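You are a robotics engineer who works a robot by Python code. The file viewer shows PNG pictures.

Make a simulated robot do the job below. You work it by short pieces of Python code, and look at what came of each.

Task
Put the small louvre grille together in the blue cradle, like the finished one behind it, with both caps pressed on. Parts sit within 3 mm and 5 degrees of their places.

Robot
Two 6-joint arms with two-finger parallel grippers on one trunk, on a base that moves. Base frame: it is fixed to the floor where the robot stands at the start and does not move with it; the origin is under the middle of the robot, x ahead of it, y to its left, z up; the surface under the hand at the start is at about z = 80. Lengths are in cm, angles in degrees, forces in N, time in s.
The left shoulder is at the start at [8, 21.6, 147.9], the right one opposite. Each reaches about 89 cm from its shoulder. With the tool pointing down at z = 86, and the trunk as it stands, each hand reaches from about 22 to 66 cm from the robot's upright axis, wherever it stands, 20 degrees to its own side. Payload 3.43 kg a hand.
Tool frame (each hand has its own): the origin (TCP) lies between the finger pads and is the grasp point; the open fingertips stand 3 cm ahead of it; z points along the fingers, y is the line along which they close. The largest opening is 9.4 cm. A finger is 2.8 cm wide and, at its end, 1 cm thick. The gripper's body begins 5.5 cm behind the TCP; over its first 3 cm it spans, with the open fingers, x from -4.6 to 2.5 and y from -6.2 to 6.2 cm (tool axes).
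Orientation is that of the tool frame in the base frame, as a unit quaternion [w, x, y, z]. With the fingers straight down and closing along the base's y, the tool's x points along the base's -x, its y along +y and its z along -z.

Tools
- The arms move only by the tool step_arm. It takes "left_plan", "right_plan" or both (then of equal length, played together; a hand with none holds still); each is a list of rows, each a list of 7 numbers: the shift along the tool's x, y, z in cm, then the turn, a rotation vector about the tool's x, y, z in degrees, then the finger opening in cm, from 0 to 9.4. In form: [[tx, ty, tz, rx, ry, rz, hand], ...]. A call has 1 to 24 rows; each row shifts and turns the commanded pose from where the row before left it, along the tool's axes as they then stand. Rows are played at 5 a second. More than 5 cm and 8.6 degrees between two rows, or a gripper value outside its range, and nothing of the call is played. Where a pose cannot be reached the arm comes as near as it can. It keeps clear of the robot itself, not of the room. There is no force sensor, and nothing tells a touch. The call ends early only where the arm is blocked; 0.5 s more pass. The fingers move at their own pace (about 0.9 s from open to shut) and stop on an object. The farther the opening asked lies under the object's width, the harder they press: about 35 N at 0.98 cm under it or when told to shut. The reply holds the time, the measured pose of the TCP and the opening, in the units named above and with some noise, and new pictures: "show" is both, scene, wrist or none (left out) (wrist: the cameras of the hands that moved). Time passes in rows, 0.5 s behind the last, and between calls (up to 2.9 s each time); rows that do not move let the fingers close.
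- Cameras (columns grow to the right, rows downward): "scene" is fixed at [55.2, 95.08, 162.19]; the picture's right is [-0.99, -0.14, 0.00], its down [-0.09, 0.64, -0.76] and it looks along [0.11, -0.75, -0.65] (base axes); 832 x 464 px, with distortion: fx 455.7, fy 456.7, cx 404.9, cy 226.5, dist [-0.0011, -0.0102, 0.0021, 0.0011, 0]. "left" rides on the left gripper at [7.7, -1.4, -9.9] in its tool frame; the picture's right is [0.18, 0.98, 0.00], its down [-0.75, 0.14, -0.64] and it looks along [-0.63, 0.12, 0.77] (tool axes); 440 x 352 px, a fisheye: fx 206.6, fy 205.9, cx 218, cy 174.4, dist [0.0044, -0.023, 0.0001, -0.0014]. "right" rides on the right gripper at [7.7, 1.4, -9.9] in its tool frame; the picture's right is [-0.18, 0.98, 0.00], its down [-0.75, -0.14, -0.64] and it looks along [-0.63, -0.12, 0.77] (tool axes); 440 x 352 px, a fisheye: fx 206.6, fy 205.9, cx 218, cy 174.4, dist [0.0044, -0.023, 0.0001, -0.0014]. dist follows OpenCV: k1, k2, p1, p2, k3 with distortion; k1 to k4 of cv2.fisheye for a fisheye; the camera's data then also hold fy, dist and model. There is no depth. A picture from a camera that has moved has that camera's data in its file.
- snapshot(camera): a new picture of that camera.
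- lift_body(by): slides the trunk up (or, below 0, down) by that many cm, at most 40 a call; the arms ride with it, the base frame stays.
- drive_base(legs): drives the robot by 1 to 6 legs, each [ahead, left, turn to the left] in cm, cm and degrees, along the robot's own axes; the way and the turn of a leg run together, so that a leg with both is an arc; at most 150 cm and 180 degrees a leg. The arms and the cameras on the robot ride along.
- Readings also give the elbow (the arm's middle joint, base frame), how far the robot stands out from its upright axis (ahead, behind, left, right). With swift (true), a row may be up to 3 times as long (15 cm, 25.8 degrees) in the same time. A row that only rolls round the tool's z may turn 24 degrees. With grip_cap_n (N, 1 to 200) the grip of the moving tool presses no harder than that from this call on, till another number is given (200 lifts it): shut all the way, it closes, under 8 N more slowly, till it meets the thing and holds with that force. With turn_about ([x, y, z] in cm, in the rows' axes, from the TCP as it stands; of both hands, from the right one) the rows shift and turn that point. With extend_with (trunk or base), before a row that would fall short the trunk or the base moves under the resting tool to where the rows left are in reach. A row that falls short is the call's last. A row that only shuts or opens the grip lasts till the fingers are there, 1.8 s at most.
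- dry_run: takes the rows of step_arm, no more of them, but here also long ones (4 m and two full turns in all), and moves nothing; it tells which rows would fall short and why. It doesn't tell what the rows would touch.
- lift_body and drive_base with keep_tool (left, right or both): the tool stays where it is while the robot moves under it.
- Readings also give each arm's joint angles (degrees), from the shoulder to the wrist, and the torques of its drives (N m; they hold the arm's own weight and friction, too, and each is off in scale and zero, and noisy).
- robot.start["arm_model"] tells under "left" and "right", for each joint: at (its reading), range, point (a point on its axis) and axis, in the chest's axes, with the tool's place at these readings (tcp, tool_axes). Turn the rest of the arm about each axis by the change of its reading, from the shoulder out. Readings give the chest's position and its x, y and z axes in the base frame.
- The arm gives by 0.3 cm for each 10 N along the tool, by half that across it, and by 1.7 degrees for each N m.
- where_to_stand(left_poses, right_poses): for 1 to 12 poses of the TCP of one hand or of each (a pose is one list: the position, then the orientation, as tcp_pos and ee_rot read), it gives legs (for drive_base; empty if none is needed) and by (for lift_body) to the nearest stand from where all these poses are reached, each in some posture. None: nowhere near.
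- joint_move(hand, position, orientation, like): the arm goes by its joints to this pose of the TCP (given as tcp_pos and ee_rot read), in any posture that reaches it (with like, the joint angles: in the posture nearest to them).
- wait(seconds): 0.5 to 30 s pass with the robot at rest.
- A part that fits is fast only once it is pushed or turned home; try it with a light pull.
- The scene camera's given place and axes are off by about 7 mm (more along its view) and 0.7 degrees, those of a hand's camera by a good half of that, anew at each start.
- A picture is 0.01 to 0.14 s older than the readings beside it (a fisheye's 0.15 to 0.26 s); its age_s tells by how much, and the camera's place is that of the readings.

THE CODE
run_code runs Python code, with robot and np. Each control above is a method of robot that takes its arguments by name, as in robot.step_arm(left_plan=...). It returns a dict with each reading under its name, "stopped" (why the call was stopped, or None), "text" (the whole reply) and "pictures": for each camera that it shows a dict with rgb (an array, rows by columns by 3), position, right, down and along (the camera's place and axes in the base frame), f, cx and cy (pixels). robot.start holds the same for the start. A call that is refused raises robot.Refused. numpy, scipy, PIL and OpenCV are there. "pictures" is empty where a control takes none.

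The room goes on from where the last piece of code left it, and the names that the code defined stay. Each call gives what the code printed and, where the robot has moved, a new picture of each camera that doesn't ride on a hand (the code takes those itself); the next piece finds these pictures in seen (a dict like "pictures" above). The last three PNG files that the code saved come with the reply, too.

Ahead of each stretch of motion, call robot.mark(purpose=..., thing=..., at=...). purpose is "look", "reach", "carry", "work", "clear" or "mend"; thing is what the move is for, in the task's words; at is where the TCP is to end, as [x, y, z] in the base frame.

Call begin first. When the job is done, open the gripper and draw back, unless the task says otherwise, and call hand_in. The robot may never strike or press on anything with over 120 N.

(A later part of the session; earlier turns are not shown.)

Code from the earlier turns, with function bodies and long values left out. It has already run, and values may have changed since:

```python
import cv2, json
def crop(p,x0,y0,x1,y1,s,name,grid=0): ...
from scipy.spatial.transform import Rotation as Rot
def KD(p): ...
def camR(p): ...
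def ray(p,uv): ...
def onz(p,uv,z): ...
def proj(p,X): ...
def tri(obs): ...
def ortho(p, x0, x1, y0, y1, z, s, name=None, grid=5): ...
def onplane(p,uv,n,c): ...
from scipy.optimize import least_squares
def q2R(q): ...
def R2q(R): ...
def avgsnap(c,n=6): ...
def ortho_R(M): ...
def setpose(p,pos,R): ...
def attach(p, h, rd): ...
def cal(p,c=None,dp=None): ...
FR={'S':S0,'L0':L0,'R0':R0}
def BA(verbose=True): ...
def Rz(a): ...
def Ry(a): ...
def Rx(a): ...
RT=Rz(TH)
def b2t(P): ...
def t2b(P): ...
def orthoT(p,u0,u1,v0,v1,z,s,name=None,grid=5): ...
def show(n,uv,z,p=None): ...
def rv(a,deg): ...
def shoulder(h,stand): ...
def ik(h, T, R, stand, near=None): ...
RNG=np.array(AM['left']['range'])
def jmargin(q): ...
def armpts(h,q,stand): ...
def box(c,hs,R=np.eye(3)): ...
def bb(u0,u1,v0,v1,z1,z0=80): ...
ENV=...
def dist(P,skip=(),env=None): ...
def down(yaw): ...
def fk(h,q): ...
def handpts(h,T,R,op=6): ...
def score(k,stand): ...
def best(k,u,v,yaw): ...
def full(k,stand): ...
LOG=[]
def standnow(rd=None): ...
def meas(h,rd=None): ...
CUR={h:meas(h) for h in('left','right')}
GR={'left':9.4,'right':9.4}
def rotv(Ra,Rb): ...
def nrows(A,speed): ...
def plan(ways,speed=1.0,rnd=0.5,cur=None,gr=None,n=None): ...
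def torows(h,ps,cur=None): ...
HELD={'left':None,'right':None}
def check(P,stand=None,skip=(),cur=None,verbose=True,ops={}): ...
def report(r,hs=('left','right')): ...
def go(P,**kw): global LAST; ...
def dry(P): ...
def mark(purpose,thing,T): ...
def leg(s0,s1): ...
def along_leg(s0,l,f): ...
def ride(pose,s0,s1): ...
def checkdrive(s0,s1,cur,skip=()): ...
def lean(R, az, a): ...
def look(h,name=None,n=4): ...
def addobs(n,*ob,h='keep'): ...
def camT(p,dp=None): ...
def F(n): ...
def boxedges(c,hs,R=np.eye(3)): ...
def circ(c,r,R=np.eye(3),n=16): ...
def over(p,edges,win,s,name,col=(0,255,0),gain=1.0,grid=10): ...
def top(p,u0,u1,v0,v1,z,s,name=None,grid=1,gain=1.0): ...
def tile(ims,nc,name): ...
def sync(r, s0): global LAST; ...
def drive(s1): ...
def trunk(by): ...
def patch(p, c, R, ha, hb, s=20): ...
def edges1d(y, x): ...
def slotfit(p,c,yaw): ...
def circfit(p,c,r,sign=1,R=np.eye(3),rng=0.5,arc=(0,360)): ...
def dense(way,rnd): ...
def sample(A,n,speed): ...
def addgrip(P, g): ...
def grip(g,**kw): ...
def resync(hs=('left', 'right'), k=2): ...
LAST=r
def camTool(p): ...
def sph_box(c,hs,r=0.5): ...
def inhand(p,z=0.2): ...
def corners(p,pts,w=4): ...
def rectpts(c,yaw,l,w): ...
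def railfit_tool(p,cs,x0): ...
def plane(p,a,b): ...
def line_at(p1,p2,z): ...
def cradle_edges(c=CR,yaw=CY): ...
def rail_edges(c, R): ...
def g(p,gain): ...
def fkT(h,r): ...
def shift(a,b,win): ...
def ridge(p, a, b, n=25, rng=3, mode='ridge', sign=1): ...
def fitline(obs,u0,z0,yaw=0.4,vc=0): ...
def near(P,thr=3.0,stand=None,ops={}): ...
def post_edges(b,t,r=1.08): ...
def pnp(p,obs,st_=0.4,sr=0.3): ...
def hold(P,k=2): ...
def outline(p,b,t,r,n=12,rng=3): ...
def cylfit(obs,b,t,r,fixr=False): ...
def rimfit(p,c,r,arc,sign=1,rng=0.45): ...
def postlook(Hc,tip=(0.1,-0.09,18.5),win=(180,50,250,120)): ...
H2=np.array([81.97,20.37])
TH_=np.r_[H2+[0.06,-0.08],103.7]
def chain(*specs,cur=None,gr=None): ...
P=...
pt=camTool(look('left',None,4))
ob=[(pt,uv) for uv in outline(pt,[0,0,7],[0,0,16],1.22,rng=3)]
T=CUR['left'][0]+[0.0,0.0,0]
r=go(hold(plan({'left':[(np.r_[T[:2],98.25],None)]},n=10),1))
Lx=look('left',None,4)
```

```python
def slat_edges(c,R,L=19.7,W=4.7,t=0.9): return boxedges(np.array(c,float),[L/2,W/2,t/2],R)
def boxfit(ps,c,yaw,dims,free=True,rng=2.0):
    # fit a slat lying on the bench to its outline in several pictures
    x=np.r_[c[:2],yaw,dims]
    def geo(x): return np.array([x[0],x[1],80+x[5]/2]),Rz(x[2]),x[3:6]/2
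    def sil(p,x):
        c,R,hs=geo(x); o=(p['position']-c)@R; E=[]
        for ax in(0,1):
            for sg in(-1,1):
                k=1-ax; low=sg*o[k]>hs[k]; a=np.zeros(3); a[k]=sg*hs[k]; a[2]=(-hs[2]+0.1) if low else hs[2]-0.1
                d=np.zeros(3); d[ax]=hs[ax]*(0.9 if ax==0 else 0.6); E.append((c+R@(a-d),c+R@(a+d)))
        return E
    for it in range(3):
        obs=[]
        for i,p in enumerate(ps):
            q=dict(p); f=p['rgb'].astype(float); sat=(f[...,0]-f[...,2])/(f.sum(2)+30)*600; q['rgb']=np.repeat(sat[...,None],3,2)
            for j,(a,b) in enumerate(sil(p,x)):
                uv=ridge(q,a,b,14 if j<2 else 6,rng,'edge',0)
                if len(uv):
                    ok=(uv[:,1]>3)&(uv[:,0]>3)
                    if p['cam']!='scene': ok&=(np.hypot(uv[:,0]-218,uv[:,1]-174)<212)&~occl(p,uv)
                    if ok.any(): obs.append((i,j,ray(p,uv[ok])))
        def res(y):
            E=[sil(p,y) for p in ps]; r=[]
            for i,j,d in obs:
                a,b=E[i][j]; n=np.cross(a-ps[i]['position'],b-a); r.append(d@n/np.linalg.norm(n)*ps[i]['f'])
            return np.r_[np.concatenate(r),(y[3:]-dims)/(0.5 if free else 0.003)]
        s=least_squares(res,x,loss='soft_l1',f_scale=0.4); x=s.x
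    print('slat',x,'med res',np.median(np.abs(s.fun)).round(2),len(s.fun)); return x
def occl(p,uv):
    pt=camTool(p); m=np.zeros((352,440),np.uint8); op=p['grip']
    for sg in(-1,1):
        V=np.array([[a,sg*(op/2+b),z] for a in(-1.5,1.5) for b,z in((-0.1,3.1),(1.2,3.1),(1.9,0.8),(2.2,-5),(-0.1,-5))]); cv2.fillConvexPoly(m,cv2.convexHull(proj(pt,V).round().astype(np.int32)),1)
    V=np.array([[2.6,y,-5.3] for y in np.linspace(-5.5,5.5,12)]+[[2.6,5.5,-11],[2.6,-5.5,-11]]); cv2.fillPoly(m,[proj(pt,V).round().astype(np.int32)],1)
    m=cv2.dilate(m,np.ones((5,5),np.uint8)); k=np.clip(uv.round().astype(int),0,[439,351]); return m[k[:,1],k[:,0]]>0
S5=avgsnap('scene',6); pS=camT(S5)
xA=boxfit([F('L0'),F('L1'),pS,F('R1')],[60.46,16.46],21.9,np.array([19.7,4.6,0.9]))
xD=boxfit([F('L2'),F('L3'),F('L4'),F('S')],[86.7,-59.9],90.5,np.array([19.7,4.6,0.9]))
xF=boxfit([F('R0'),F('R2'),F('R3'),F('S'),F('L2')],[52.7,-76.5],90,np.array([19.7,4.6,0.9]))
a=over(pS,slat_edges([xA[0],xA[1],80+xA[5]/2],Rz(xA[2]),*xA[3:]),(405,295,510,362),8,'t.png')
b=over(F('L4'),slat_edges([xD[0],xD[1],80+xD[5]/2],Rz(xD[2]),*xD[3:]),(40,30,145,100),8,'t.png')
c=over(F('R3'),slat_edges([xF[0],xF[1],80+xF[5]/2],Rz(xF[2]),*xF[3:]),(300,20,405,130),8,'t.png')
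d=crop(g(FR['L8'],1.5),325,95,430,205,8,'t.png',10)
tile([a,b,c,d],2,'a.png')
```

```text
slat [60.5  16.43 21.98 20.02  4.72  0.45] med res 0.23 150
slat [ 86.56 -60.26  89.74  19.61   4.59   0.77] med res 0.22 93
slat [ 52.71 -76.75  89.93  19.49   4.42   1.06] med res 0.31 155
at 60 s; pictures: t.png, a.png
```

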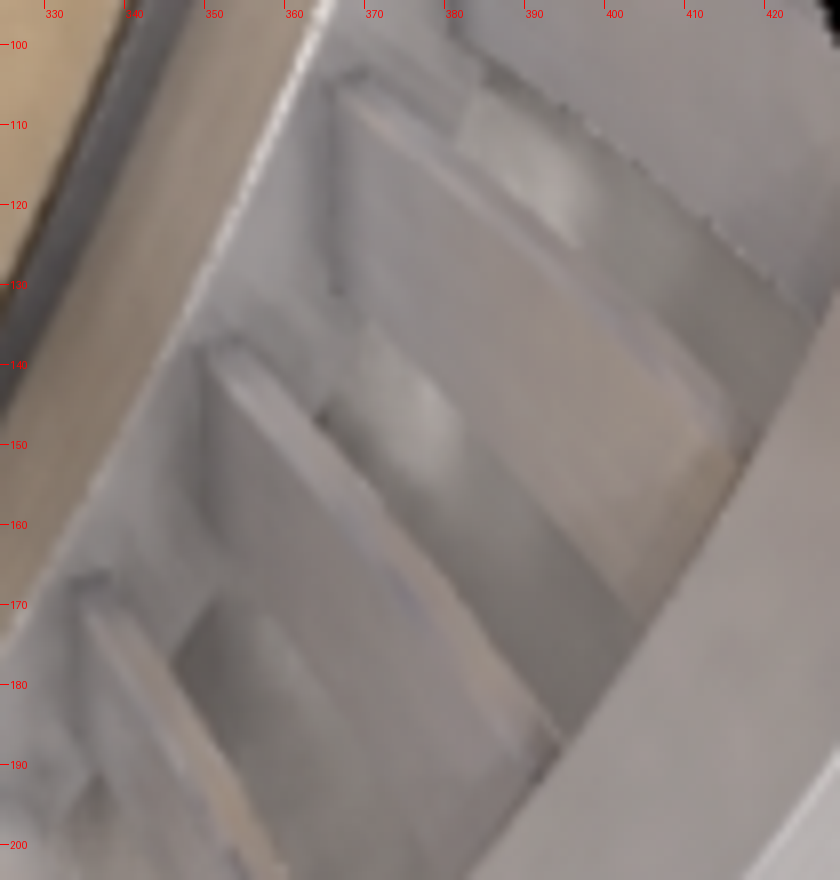

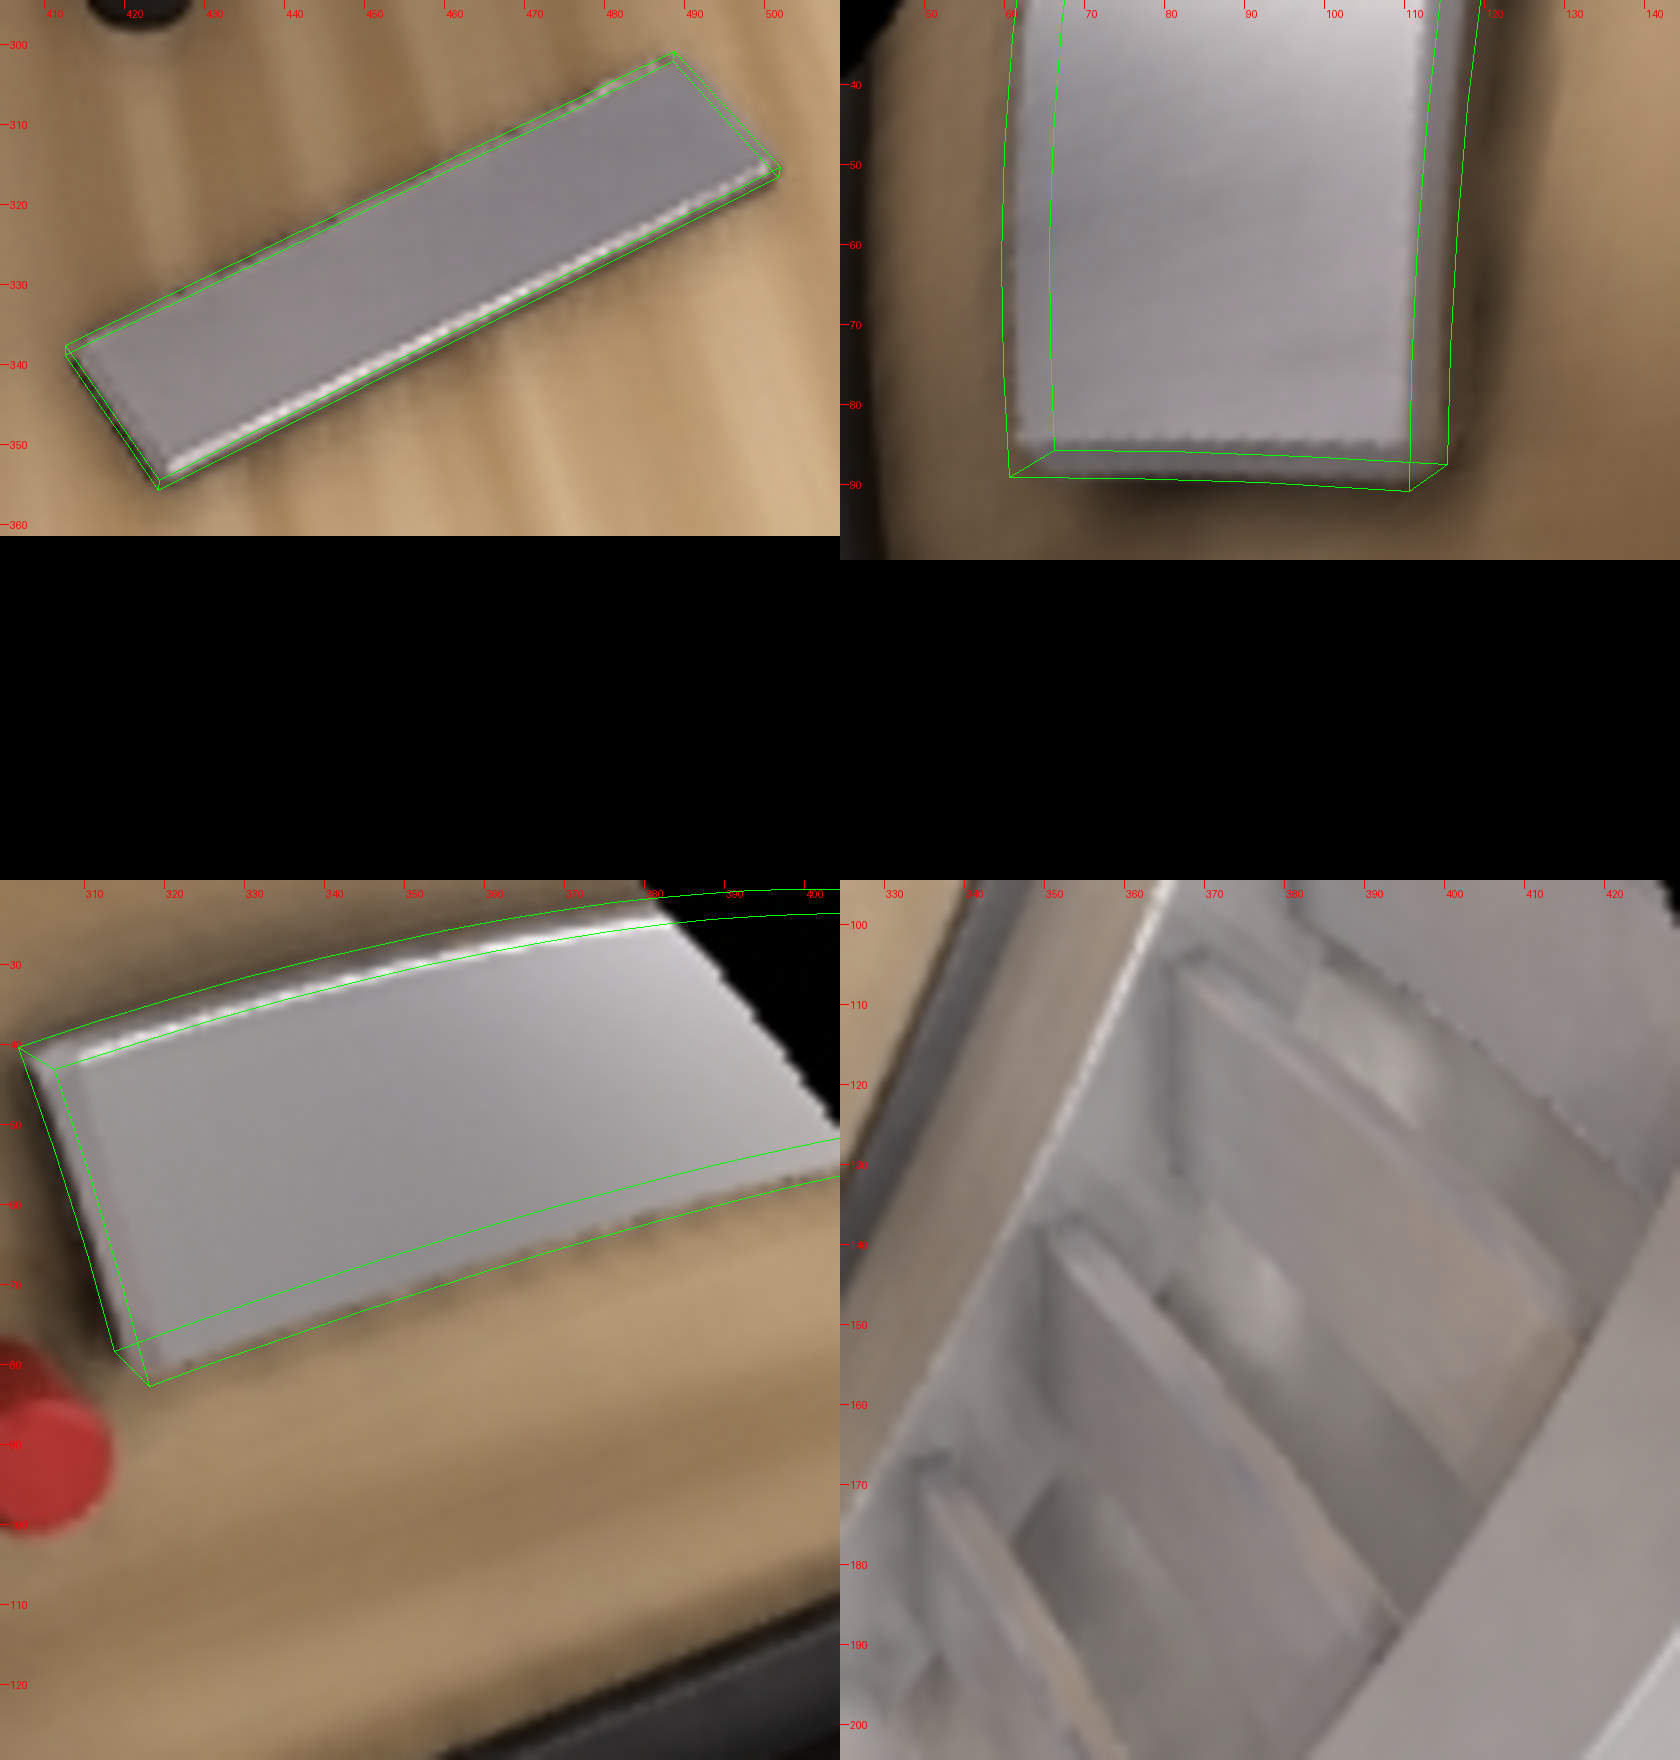

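```python
from scipy.optimize import minimize
ENV['postL']=bb(80.7,83.2,19.1,21.6,103); HELD['left']=None
SL,SW,ST=19.8,4.65,0.8; OVER=4.3   # how far the left fingers reach over the slat's end
def leftfrom(TR,RR,end=1,roll=1,c=(0,0,2.6)):
    z=-end*RR[:,0]; y=roll*RR[:,2]; RL=np.stack([np.cross(y,z),y,z],1)
    return TR+RR@(np.array(c)+[end*(SL/2-OVER+3),0,0]),RL
SLR=sph_box([0,0,2.6],[SL/2,SW/2,0.4],0.4); SLL=sph_box([0,0,3-OVER+SL/2],[SW/2,0.4,SL/2],0.4)
def cost_move(a,b): return max(np.linalg.norm(a[0]-b[0])/4.7,np.linalg.norm(rotv(a[1],b[1]))/8.2)
def ho_eval(x,R0_,stand,pick,slot,end,roll,lstart,verbose=False):
    TR=x[:3]; RR=Rot.from_rotvec(np.radians(x[3:]*2)).as_matrix()@R0_; TL,RL=leftfrom(TR,RR,end,roll)
    c=cost_move(pick,(TR,RR))+cost_move((TL,RL),slot)+0.3*cost_move((TL,RL),lstart); pen=0; pts=[]; info=[]
    for h,T,R,op in(('right',TR,RR,6.5),('left',TL,RL,3.5)):
        q=ik(h,T,R,stand)
        if q is None: return 1e3+np.linalg.norm(T-20.5*R[:,2]-shoulder(h,stand))
        m=min(jmargin(q),abs(q[5])-20); a=armpts(h,q,stand); b=handpts(h,T,R,op); d=dist(np.vstack([a,b])); pen+=max(0,10-m)*1.0+max(0,5-d[0])*5+max(0,abs(q[4])-80)*0.3
        pts.append((a,b)); info.append((h,q.round(),d))
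    ds=dist(np.c_[TR+SLR[:,:3]@RR.T,SLR[:,3]])[0]; pen+=max(0,5-ds)*5
    dd=lambda a,b:(np.linalg.norm(a[:,None,:3]-b[None,:,:3],axis=2)-a[:,None,3]-b[None,:,3]).min()
    da=min(dd(pts[0][0],np.vstack(pts[1])),dd(pts[1][0],pts[0][1])); pen+=max(0,6-da)*3
    if verbose: print(' cost %.1f pen %.1f'%(c,pen),'TR',TR,'zR',RR[:,2],'xR',RR[:,0],'\n  TL',TL,'xL',RL[:,0],info,'slat',ds,'arms %.1f hands %.1f'%(da,dd(pts[0][1],pts[1][1]))); return (TR,RR),(TL,RL)
    return c+pen
def ho_opt(stand,pick,slot,end,roll,lstart,starts):
    best=None
    for T0,R0_ in starts:
        x0=np.r_[T0,0,0,0]; s=minimize(ho_eval,x0,args=(R0_,stand,pick,slot,end,roll,lstart),method='Nelder-Mead',options=dict(maxfev=500,initial_simplex=np.vstack([x0,x0+7*np.eye(6)])))
        if best is None or s.fun<best[0]: best=(s.fun,s.x,R0_)
    return best[0],ho_eval(best[1],best[2],stand,pick,slot,end,roll,lstart,True)
def slotc(k): return np.array([82.1,-0.2,0])+Rz(0.4)@np.array([0,15-6*k,0])
import time; t0=time.time()
stn=standnow(); res={}
for pyaw,end in((22,1),(22,-1)):
    pick=(np.array([60.5,16.45,90]),down(pyaw)); slot=(slotc(0)+[0,0,104],down(-54.6))
    for roll in(1,-1):
        R0_=Rx(50)@down(-90*end)
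        print(pyaw,end,roll); res[pyaw,end,roll]=ho_opt(stn,pick,slot,end,roll,slot,[([62,8,100],R0_),([68,10,97],Rz(-30)@Rx(70)@down(-90*end))])
print(time.time()-t0)
```

```text
22 1 1
 cost 22.8 pen 0.0 TR [ 65.92  15.3  103.67] zR [ 0.34  0.89 -0.29] xR [-0.44  0.43  0.79] 
  TL [ 63.    21.28 109.7 ] xL [-0.83  0.14 -0.54] [('right', array([-44.,  -6.,   0.,  96.,  55., -30.,  86.]), (5.0, 'sheet')), ('left', array([  34.,  -20.,    0.,  137.,   38., -104.,  -35.]), (15.3, 'postL'))] slat 9.5 arms 15.3 hands 4.9
22 1 -1
 cost 16.4 pen 0.0 TR [64.05 15.68 91.75] zR [-0.38  0.16 -0.91] xR [-0.93 -0.05  0.38] 
  TL [55.11 15.7  92.61] xL [0.02 0.99 0.16] [('right', array([-47.,  30.,   0.,  48.,  22., -88.,  43.]), (6.0, 'sheet')), ('left', array([-91., -42.,   0., 100., -69., -82.,  22.]), (9.1, 'table'))] slat 5.2 arms 16.4 hands 4.9
22 -1 1
 cost 20.7 pen 0.0 TR [53.06 14.01 95.26] zR [ 0.1   0.94 -0.32] xR [ 0.16 -0.34 -0.93] 
  TL [ 51.91  19.36 102.39] xL [-0.98  0.04 -0.19] [('right', array([-53., -14.,   0.,  88.,  78., -30., -99.]), (5.0, 'sheet')), ('left', array([  34.,  -34.,    0.,  137.,   23., -105.,  -32.]), (18.8, 'table'))] slat 5.0 arms 17.0 hands 4.9
22 -1 -1
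 cost 29.6 pen 0.0 TR [67.18 20.22 91.95] zR [-0.34  0.31 -0.89] xR [ 0.63 -0.63 -0.46] 
  TL [60.89 26.43 93.57] xL [ 0.7   0.71 -0.02] [('right', array([-46.,  39.,   0.,  32.,  28., -74., -98.]), (5.0, 'postL')), ('left', array([ 61., -15.,   0.,  92.,  60., -97., 162.]), (9.8, 'holder'))] slat 5.0 arms 17.0 hands 4.9
29.899893760681152
at 60 s; pictures: none, as the robot has not moved
```

```python
HO=res[22,1,1][1]
print([ (meas('right',r)[0]-c['right'][0]).round(2).tolist() for r,c in LOG[-8:]])
def fused(h,r=None):
    r=r or LAST; T,R=meas(h,r); return T,R
e=np.mean([meas('right',r)[0]-c['right'][0] for r,c in LOG[-12:]],0); print(e, fkT('right',LAST), LAST['chest position'])
CUR['right']=(CUR['right'][0]+e,CUR['right'][1])
T=np.r_[CUR['left'][0][:2],98.65]; R_=CUR['left'][1]
def slerp(Ra,Rb,f): return Ra@Rot.from_rotvec(np.radians(rotv(Ra,Rb))*f).as_matrix()
WL=(np.array([69,41,107.]),slerp(R_,HO[1][1],0.5))
GA=np.array([60.5,16.44,82.97]); RA=down(22)
cur=dict(CUR); cur['left']=(T,R_)
P=plan({'left':[(T+[0,7,0.3],R_),([77,36,102],slerp(R_,HO[1][1],0.2)),WL+(3.2,),WL],
        'right':[([54,-8,101],lean(down(20),0,5),6.6),([58.5,12,93],RA),(GA+[0,0,6],RA),(GA+[0,0,2.5],RA)]},cur=cur,gr={'left':5.2,'right':9.4},rnd=0.4)
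check(P); near(P)
P2=chain(({'right':[(GA,RA,6.6)]},dict(n=3)),cur={h:P[h][-1][:2] for h in P},gr={'left':3.2,'right':6.6}); check(P2,cur={h:P[h][-1][:2] for h in P}); near(P2)
```

```text
[[-0.2, 0.17, 0.28], [-0.19, 0.13, 0.28], [-0.25, 0.16, 0.3], [-0.4, 0.22, 0.42], [-0.08, 0.09, 0.25], [-0.09, 0.1, 0.23], [-0.08, 0.12, 0.23], [-0.24, 0.14, 0.42]]
[-0.19  0.15  0.3 ] [ 28.13 -19.98 -44.54] [27.96, 4.55, 149.87]
left joint (-5.9, 'j6', 12) arm (11.4, 'postL', 0) hand (1.2, 'postL', 0) held (99,) dq 6 q [  45.   12.    0.  104.   22. -121.  -88.]
right joint (4.7, 'j4', 0) arm (12.1, 'sheet', 12) hand (2.6, 'table', 12) held (99,) dq 14 q [-60.  25.   0.  48.   0. -73.  37.]
rows 13 between arms 9.1
left near {('hand', 'postL'): (1.2, 0)}
right near {('hand', 'sup'): (2.8, 4), ('hand', 'sheet'): (2.9, 6), ('hand', 'table'): (2.6, 12)}
left joint (-5.9, 'j6', 0) arm (29.4, 'postL', 0) hand (19.8, 'holder', 0) held (99,) dq 0 q [  45.   12.    0.  104.   22. -121.  -88.]
right joint (15.1, 'j4', 2) arm (11.7, 'sheet', 1) hand (0.1, 'table', 2) held (99,) dq 6 q [-60.  29.   0.  37.   0. -66.  37.]
rows 3 between arms 11.4
right near {('hand', 'table'): (0.1, 2)}
at 60 s; pictures: none, as the robot has not moved
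```

```python
WL=(np.array([69,40,104.]),lean(slerp(R_,HO[1][1],0.4),35,10))
P=plan({'left':[(T+[0,7,0.3],R_),([77,36,101.5],lean(slerp(R_,HO[1][1],0.2),30,5)),WL+(3.2,),WL],
        'right':[([52.5,-8,102],lean(down(20),0,5),6.6),([55,7,96],RA),([60,15.5,90],RA),(GA+[0,0,4.5],RA),(GA+[0,0,2.5],RA)]},cur=cur,gr={'left':5.2,'right':9.4},rnd=0.4)
c=check(P); near(P)
if c['left'][0][0]>1 and c['between']>5:
    mark('clear','post',T+[0,7,0]); r=go({'left':[(T,R_,0),(T,R_,5.2)]})
    dry(P); mark('reach','slat',GA); r=go(hold(P,2))
    Ra=look('right',None,6); p=camT(Ra)
    over(p,slat_edges([60.5,16.44,80.4],Rz(22),SL,SW,ST),(100,0,340,240),5,'a.png')
```

```text
left joint (6.6, 'j6', 12) arm (11.4, 'postL', 0) hand (1.2, 'postL', 0) held (99,) dq 5 q [  42.    5.    0.  109.   17. -108.  -98.]
right joint (4.6, 'j4', 0) arm (12.1, 'sheet', 12) hand (2.6, 'table', 12) held (99,) dq 15 q [-60.  25.   0.  48.   0. -73.  37.]
rows 13 between arms 8.7
left near {('hand', 'postL'): (1.2, 0)}
right near {('hand', 'table'): (2.6, 12)}
t 60.7 stopped None stand [ 28.14  -3.35  -0.33 149.86]
  left [81.9  20.29 98.55] err [-0.13  0.   -0.1 ] [0.09 0.07 0.01] grip 5.23 q [2.9, 16.5, 0.0, 85.5, -0.1, -102.1, -92.6] tq [0.27, 13.47, -1.08, 6.42, 0.03, 0.15, 0.11]
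right hand would fall short: row 9, 10, 11, 12, 13 (row 9: the arm would meet the robot's body; short by 4.5 cm and 0.0 degrees; no clear posture reaches the last pose from here; it does with the base 0.0 cm ahead and 10.0 to the left; it does with the tool turned by [12.0, 9.0, 0.0] degrees about the base axes; with extend_with the robot looks for a place from which the rows are in reach)
t 64.2 stopped None stand [ 28.11  -3.33  -0.33 149.87]
  left [ 73.52  37.6  102.28] err [ 4.52 -2.4  -1.72] [ 3.85  3.61 -8.07] grip 3.25 q [33.2, 9.1, 0.0, 101.8, 11.5, -106.2, -100.0] tq [0.72, 12.02, -1.05, 6.27, 0.24, 0.28, 0.08]
  right [54.97  6.12 96.31] err [ -5.53 -10.32  10.84] [-0.08 -0.69 -0.3 ] grip 6.58 q [-59.6, 1.1, 0.0, 101.3, -0.7, -102.2, 37.4] tq [-0.07, 7.24, 0.02, 7.05, 0.11, 0.03, -0.08]
right cam-derived minus reading [-0.11  0.09  0.17]
at 64 s; pictures: scene, a.png
```

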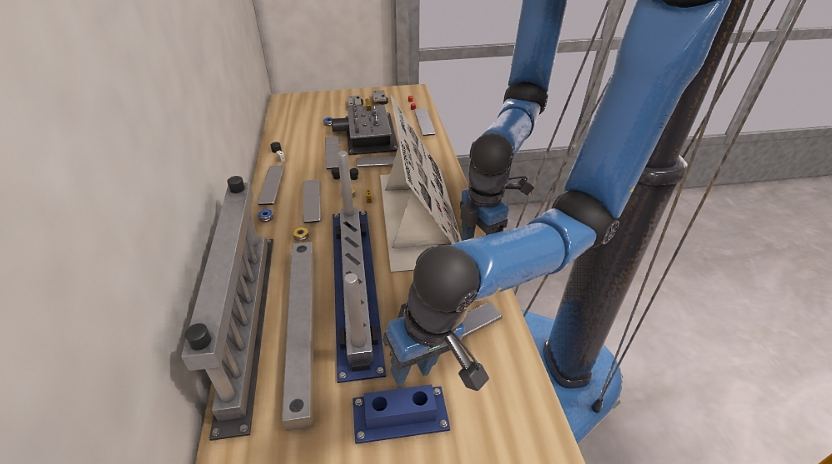

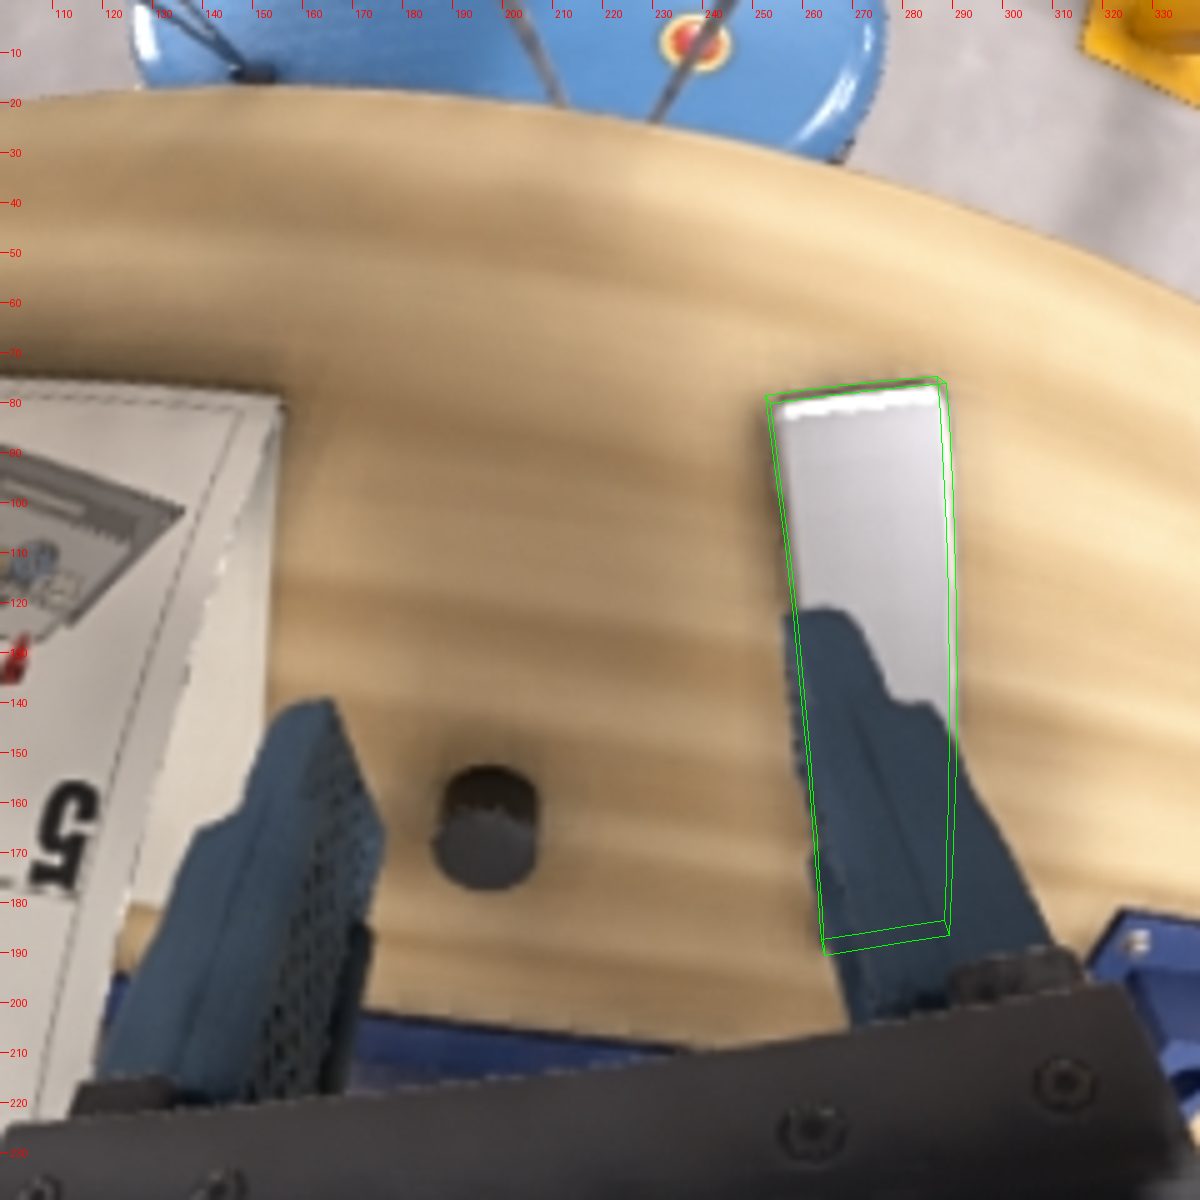

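```python
print(LAST['text'][:500])
for h in CUR:
    CUR[h]=meas(h)
pr=Ra; CUR['right']=(b2t(pr['T']),RT.T@pr['R']); GR['left']=3.2; GR['right']=6.6; LOG.append((LAST,dict(CUR)))
print('yellow thing',b2t(onz(cal(Ra),[[316,10],[340,21]],0)))
def dry1(h,T,R):
    T0,R0_=CUR[h]; row=[float(x) for x in np.r_[(np.array(T)-T0)@R0_,rotv(R0_,R),GR[h]]]
    r=robot.dry_run(**{h+'_plan':[row]}); return r['every row is in reach'],r['text']
def qpose(h,q):
    T,R=fk(h,q); s=standnow(); return Rz(s[2])@T+np.array([s[0],s[1],s[3]]),Rz(s[2])@R
for q1 in(-30,-40,-45,-50,-55,-60,-65):
    print(q1,[(q2,int(dry1('right',*qpose('right',[q1,q2,0,70,0,-(q2+70),37]))[0])) for q2 in(-10,0,10,20,30,40)])
```

```text
t: 64.2
left_tcp_pos: [60.31, 56.41, 102.28]
left_ee_rot: [0.103, 0.458, 0.883, 0.013]
left_grip_width: 3.25
left_joint angles: [33.2, 9.1, 0.0, 101.8, 11.5, -106.2, -100.0]
left_joint torques: [0.72, 12.02, -1.05, 6.27, 0.24, 0.28, 0.08]
left_elbow: [36.12, 34.55, 114.64]
right_tcp_pos: [51.15, 21.03, 96.31]
right_ee_rot: [0.006, -0.323, 0.946, -0.001]
right_grip_width: 6.58
right_joint angles: [-59.6, 1.1, 0.0, 101.3, -0.7, -102.2, 37.4]
right_joint torques: [-0.07, 7.24, 0.02, 7.05, 0.11, 0.0
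yellow thing [[20.56 50.58  0.  ]
 [19.95 65.85  0.  ]]
Traceback (most recent call last):
  File "code56", line 13, in <module>
    print(q1,[(q2,int(dry1('right',*qpose('right',[q1,q2,0,70,0,-(q2+70),37]))[0])) for q2 in(-10,0,10,20,30,40)])
                  ~~~^^^^^^^^^^^^^^^^^^^^^^^^^^^^^^^^^^^^^^^^^^^^^^^^^^^^^^^^^^^^^
ValueError: invalid literal for int() with base 10: ''
at 64 s; pictures: scene
```

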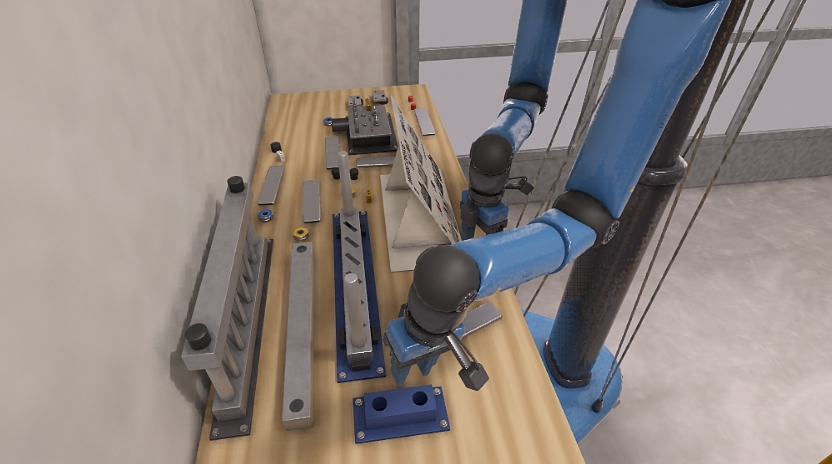

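```python
def dry1(h,T,R):
    T0,R0_=CUR[h]; row=[float(x) for x in np.r_[(np.array(T)-T0)@R0_,rotv(R0_,R),GR[h]]]
    t=robot.dry_run(**{h+'_plan':[row]})['text']; return t.startswith('every row'),t
for q1 in(-30,-40,-45,-50,-55,-60,-65):
    print(q1,[(q2,int(dry1('right',*qpose('right',[q1,q2,0,70,0,-(q2+70),37]))[0])) for q2 in(-10,0,10,20,30,40)])
print(dry1('right',GA,RA)[1][:400])
print(dry1('right',*HO[0])[1][:300]); print(dry1('left',*HO[1])[1][:300])
```

```text
-30 [(-10, 1), (0, 1), (10, 1), (20, 0), (30, 0), (40, 0)]
-40 [(-10, 1), (0, 1), (10, 0), (20, 0), (30, 0), (40, 0)]
-45 [(-10, 1), (0, 1), (10, 0), (20, 0), (30, 0), (40, 0)]
-50 [(-10, 1), (0, 1), (10, 0), (20, 0), (30, 0), (40, 0)]
-55 [(-10, 1), (0, 1), (10, 0), (20, 0), (30, 0), (40, 0)]
-60 [(-10, 0), (0, 0), (10, 0), (20, 0), (30, 0), (40, 0)]
-65 [(-10, 0), (0, 0), (10, 0), (20, 0), (30, 0), (40, 0)]
right hand would fall short: row 1 (row 1: the arm would meet the robot's body; short by 17.8 cm and 1.0 degrees; no clear posture reaches the last pose from here; it does with the base 0.0 cm ahead and 10.0 to the left; with extend_with the robot looks for a place from which the rows are in reach)
every row is in reach
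left hand would fall short: row 1 (row 1: the arm would meet the robot's body; short by 1.6 cm and 5.0 degrees; the last pose is in reach with the trunk moved by -5.0 cm; with extend_with the robot looks for a place from which the rows are in reach)
at 64 s; pictures: scene
```

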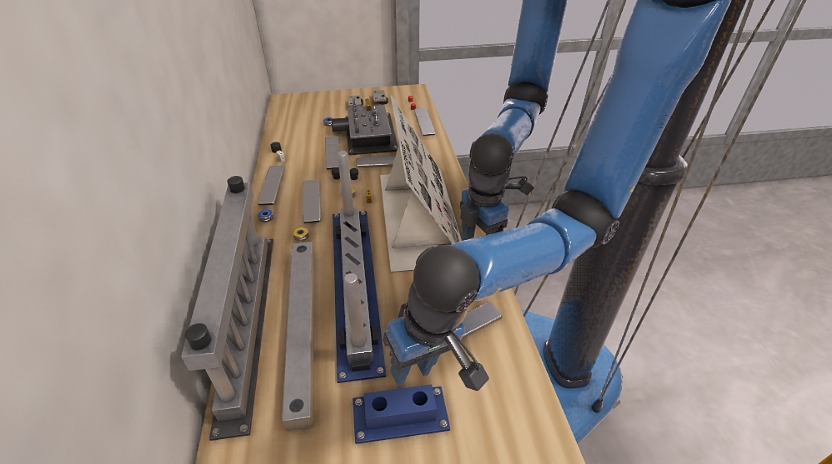

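```python
for q in([-30,20],[-40,10],[-55,10],[-55,30],[-60,0]):
    T,R=qpose('right',[q[0],q[1],0,70,0,-(q[1]+70),37]); print(q,T,dry1('right',T,R)[1][:330])
for v in(8,10,12,14): print(v,dry1('right',[60.5,v,83],RA)[1][:120],ik('right',[60.5,v,83],RA,standnow()))
```

```text
[-30, 20] [77.34 -1.36 92.91] right hand would fall short: row 1 (row 1: the arm would meet the robot's body; short by 23.9 cm and 29.0 degrees; another posture of the arm reaches the last pose; with extend_with the robot looks for a place from which the rows are in reach)
[-40, 10] [67.18  0.96 85.19] right hand would fall short: row 1 (row 1: the arm would meet the robot's body; short by 17.4 cm and 19.0 degrees; another posture of the arm reaches the last pose; with extend_with the robot looks for a place from which the rows are in reach)
[-55, 10] [59.41  8.15 85.19] right hand would fall short: row 1 (row 1: the arm would meet the robot's body; short by 12.3 cm and 4.0 degrees; another posture of the arm reaches the last pose; with extend_with the robot looks for a place from which the rows are in reach)
[-55, 30] [ 66.74  18.5  101.73] right hand would fall short: row 1 (row 1: the arm would meet the robot's body; short by 17.9 cm and 4.0 degrees; another posture of the arm reaches the last pose; with extend_with the robot looks for a place from which the rows are in reach)
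[-60, 0] [52.25  2.91 78.81] right hand would fall short: row 1 (row 1: the arm would meet the robot's body; short by 0.4 cm and 0.0 degrees; another posture of the arm reaches the last pose; with extend_with the robot looks for a place from which the rows are in reach)
8 right hand would fall short: row 1 (row 1: the arm would meet the robot's body; short by 14.6 cm and 0.0 degrees; anothe [-53.62  12.29   0.    62.74   0.   -75.03  31.29]
10 right hand would fall short: row 1 (row 1: the arm would meet the robot's body; short by 15.0 cm and 1.0 degrees; anothe [-55.23  15.46   0.    58.25   0.   -73.72  32.9 ]
12 right hand would fall short: row 1 (row 1: the arm would meet the robot's body; short by 15.7 cm and 1.0 degrees; anothe [-56.71  18.94   0.    53.08   0.   -72.02  34.38]
14 right hand would fall short: row 1 (row 1: the arm would meet the robot's body; short by 16.5 cm and 1.0 degrees; no cle [-58.09  22.84   0.    46.96   0.   -69.8   35.76]
at 64 s; pictures: scene
```

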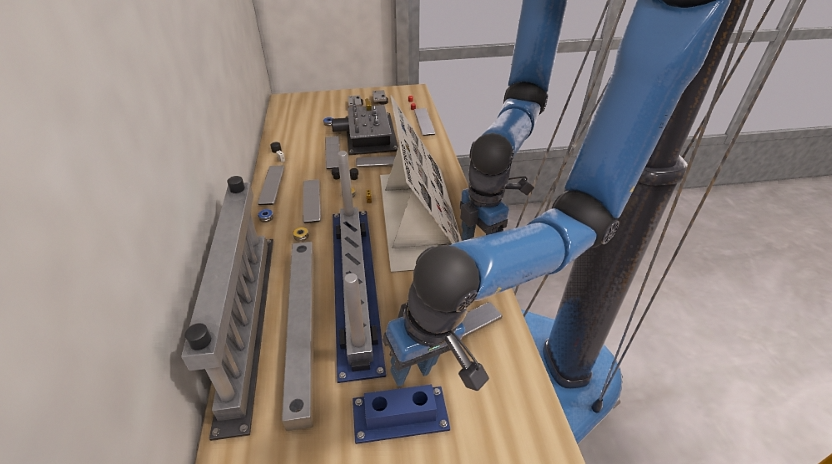

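```python
def jmargin(q):
    m=np.minimum(q-RNG[:,0],RNG[:,1]-q); m[2]=99; m[3]=min(q[3]-22,147-q[3]); m[0]=min(m[0],q[0]+58); m[1]=min(m[1],q[1]+22); return m.min()
def safe(P):
    n=len(next(iter(P.values()))); rows={h:torows(h,P[h]) for h in P}
    if n>24:   # test long plans with every second pose
        idx=sorted(set(np.linspace(0,n-1,24).round().astype(int))); rows={h:torows(h,[P[h][i] for i in idx]) for h in P}
    t=robot.dry_run(**{h+'_plan':rows[h] for h in rows})['text']
    if not t.startswith('every row'): raise RuntimeError(t[:500])
    return P
stA=(28,0,10,standnow()[3])
print(ik('right',GA,RA,stA))
pick=(np.array([60.5,16.45,90]),down(22)); slot=(slotc(0)+[0,0,104],down(-54.6))
f,HO=ho_opt(stA,pick,slot,1,1,slot,[(HO[0][0],HO[0][1]),([68,16,98],Rz(-20)@Rx(70)@down(-90)),([66,20,96],Rz(10)@Rx(60)@down(-90))])
checkdrive(standnow(),stA,CUR)
```

```text
[-50.04  13.88   0.    60.47   0.   -74.34  38.04]
 cost 22.6 pen 0.0 TR [ 67.77  17.6  106.25] zR [ 0.35  0.92 -0.2 ] xR [-0.43  0.35  0.83] 
  TL [ 64.95  22.98 112.87] xL [-0.83  0.2  -0.52] [('right', array([-32., -12.,   0., 102.,  65., -30.,  81.]), (5.0, 'sheet')), ('left', array([   7.,  -10.,    0.,  137.,   29., -105.,  -22.]), (15.0, 'postL'))] slat 6.5 arms 16.4 hands 4.9
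leg [ 0.2  3.3 10.3]
left [(23.5, 'postL', np.float64(0.0)), (14.5, 'holder', np.float64(0.0)), (99,)] ends [ 65.34  48.41 102.28]
right [(15.2, 'sheet', np.float64(0.0)), (5.6, 'sheet', np.float64(0.0)), (99,)] ends [52.66 14.14 96.4 ]
max u 28.1 legs [np.float64(45.4), np.float64(102.9)]
at 64 s; pictures: none, as the robot has not moved
```

```python
mark('reach','slat',GA); r=drive(stA); resync(k=1)
P=hold(plan({'right':[(GA+[-0.8,-0.2,7],RA),(GA+[0,0,4.5],RA),(GA+[0,0,2.2],RA)]},rnd=0.3,speed=0.9)); check(P); near(P)
r=go(safe(P))
Ra=look('right',None,6); p=camT(Ra)
x=boxfit([p],[60.5,16.44],22,np.array([SL,SW,ST]),free=False,rng=4)
over(p,slat_edges([60.5,16.44,80.4],Rz(22),SL,SW,ST),(100,0,340,240),5,'a.png')
```

```text
t 65.9 stopped None stand [ 27.92   0.34  10.12 149.77]
  left [ 65.23  48.67 102.33] err [ 0.07 -0.14  0.15] [ 0.08 -0.01  0.08] grip 3.25 q [33.3, 9.1, 0.0, 101.8, 11.5, -106.2, -100.1] tq [0.0, 11.76, -0.96, 6.35, 0.33, 0.18, 0.09]
  right [52.49 14.16 96.42] err [-0.07 -0.37  0.12] [-0.25  0.04 -0.06] grip 6.58 q [-59.6, 1.1, 0.0, 101.3, -0.7, -102.2, 37.4] tq [-0.09, 7.23, 0.0, 6.74, 0.01, -0.05, -0.04]
left joint (9.0, 'j6', 0) arm (29.8, 'table', 0) hand (18.5, 'holder', 0) held (99,) dq 0 q [  33.    9.    0.  102.   12. -106. -100.]
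right joint (13.6, 'j6', 0) arm (11.3, 'sheet', 5) hand (2.3, 'table', 5) held (99,) dq 9 q [-50.  12.   0.  68.   0. -80.  38.]
rows 8 between arms 10.9
right near {('hand', 'table'): (2.3, 5)}
Traceback (most recent call last):
  File "code60", line 4, in <module>
    r=go(safe(P))
         ~~~~^^^
  File "code59", line 9, in safe
    if not t.startswith('every row'): raise RuntimeError(t[:500])
                                      ^^^^^^^^^^^^^^^^^^^^^^^^^^^
RuntimeError: right hand would fall short: row 1, 2, 3, 4, 5 (row 1: the arm would meet the robot's body; short by 0.8 cm and 1.0 degrees; another posture of the arm reaches the last pose; with extend_with the robot looks for a place from which the rows are in reach)
at 66 s; pictures: scene
```

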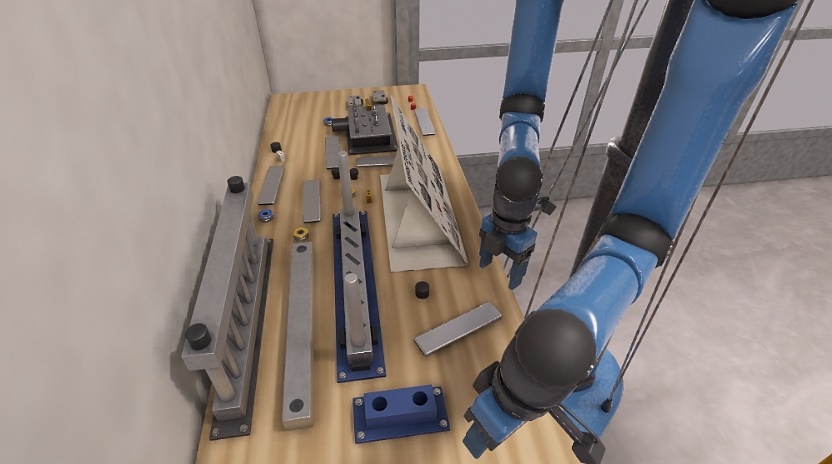

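```python
for w in([55.5,13,95.5],[56.5,12.5,95],[56,12,96],[57,11,96]):
    P=hold(plan({'right':[(w,RA),(GA+[-0.6,-0.6,7],RA),(GA+[0,0,4.5],RA),(GA+[0,0,2.2],RA)]},rnd=0.25,speed=0.9))
    try: safe(P); print(w,'ok'); break
    except RuntimeError as e: print(w,str(e)[:150])
else: P=None
if P:
    check(P); near(P); r=go(P)
    Ra=look('right',None,6); p=camT(Ra)
    x=boxfit([p],[60.5,16.44],22,np.array([SL,SW,ST]),free=False,rng=4)
    over(p,slat_edges([60.5,16.44,80.4],Rz(22),SL,SW,ST),(100,0,340,240),5,'a.png')
```

```text
[55.5, 13, 95.5] ok
left joint (9.0, 'j6', 0) arm (29.8, 'table', 0) hand (18.5, 'holder', 0) held (99,) dq 0 q [  33.    9.    0.  102.   12. -106. -100.]
right joint (12.6, 'j6', 0) arm (11.3, 'sheet', 6) hand (2.3, 'table', 6) held (99,) dq 10 q [-50.  12.   0.  68.   0. -80.  38.]
rows 9 between arms 11.1
right near {('hand', 'table'): (2.3, 6)}
t 67.9 stopped None stand [ 28.13  -0.09  10.1  149.66]
  right [60.55 16.37 85.  ] err [ 0.05 -0.07 -0.17] [0.22 0.13 0.07] grip 6.58 q [-49.9, 12.2, 0.0, 67.1, 0.2, -79.1, 37.8] tq [-0.19, 9.73, 0.26, 6.98, 0.09, -0.01, -0.05]
right cam-derived minus reading [0.1  0.08 0.28]
slat [60.56 16.67 22.02 19.8   4.65  0.8 ] med res 0.32 35
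at 68 s; pictures: scene, a.png
```

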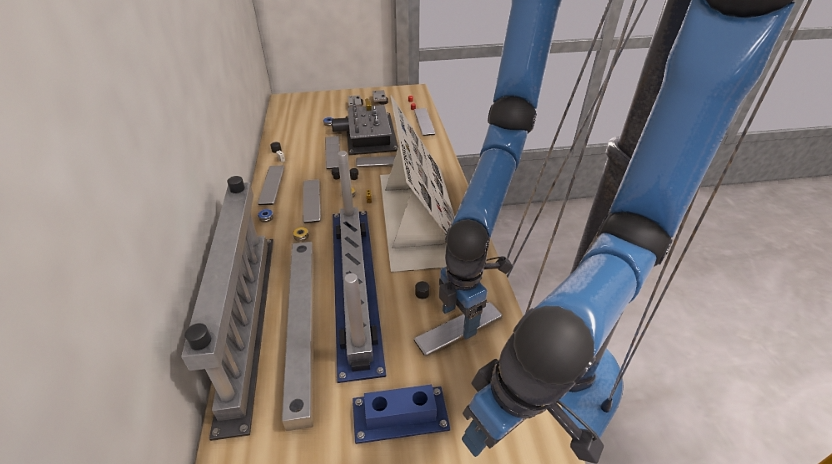

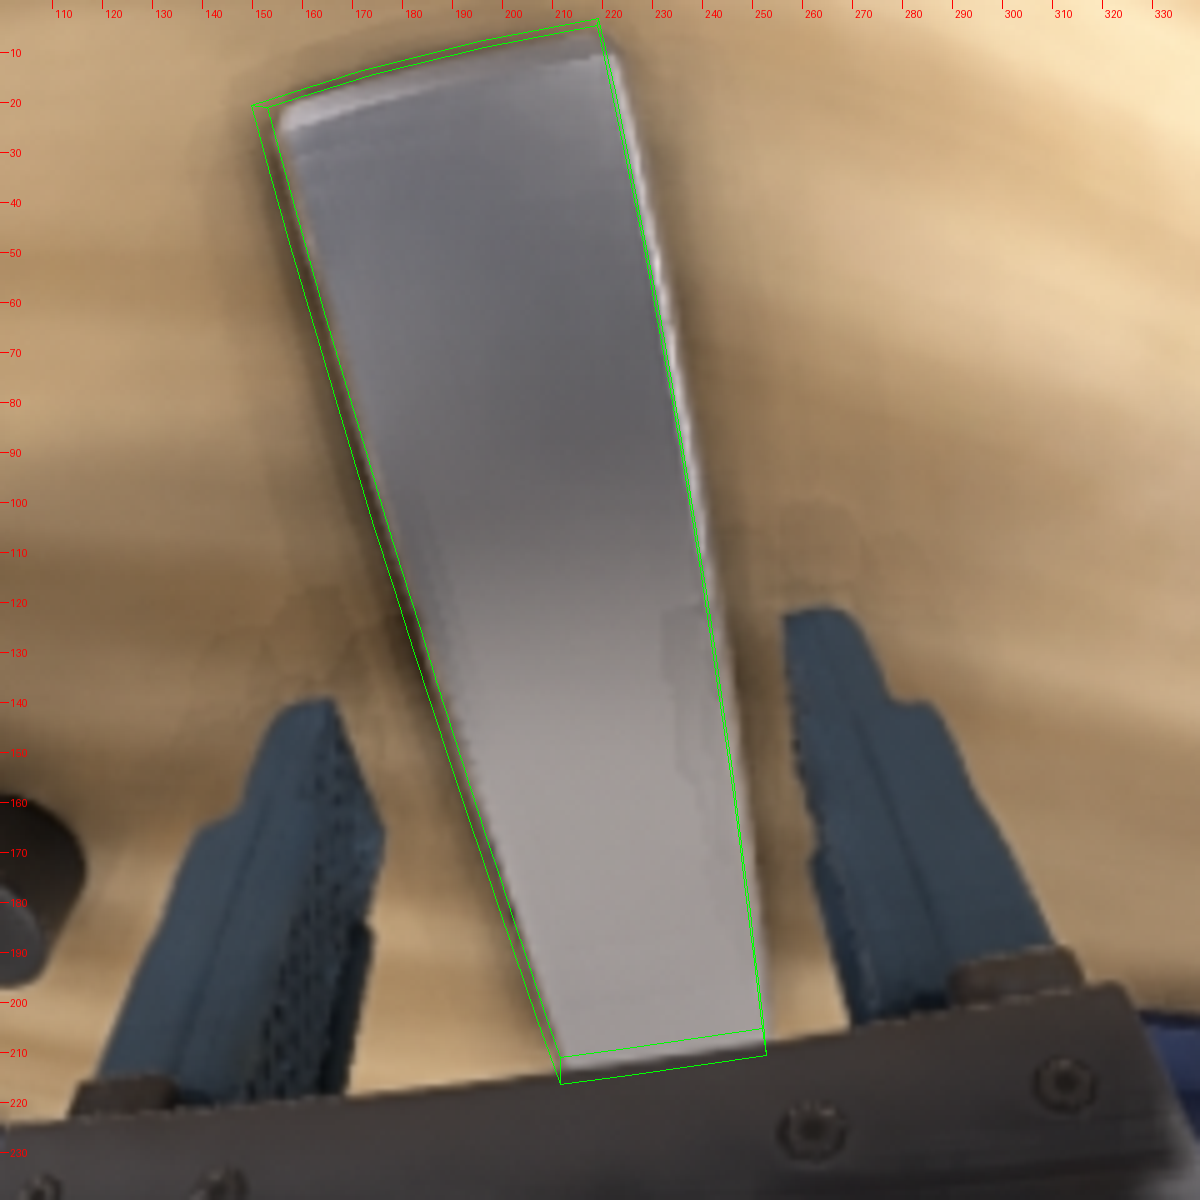

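```python
print(fkT('right',LAST)[2]+149.8)
G=np.r_[(GA+RA@[0,0.17,0])[:2],83.0]
P=plan({'right':[(G,RA)]},n=4); r=go(addgrip(hold(P,1),{'right':0})); print(fkT('right',LAST)[2]+149.8)
Rb=look('right',None,6); crop(Rb,100,0,340,240,5,'a.png',10)
```

```text
85.15088590178115
t 70.0 stopped None stand [ 28.13  -0.    10.1  149.87]
  right [60.62 16.51 83.06] err [ 0.18 -0.09  0.06] [0.34 0.13 0.07] grip 4.71 q [-50.0, 13.8, 0.0, 60.8, 0.2, -74.4, 38.0] tq [-0.29, 10.62, 0.12, 6.21, 0.15, 0.17, -0.07]
83.01072698403894
right cam-derived minus reading [-0.16  0.15  0.1 ]
at 70 s; pictures: scene, a.png
```

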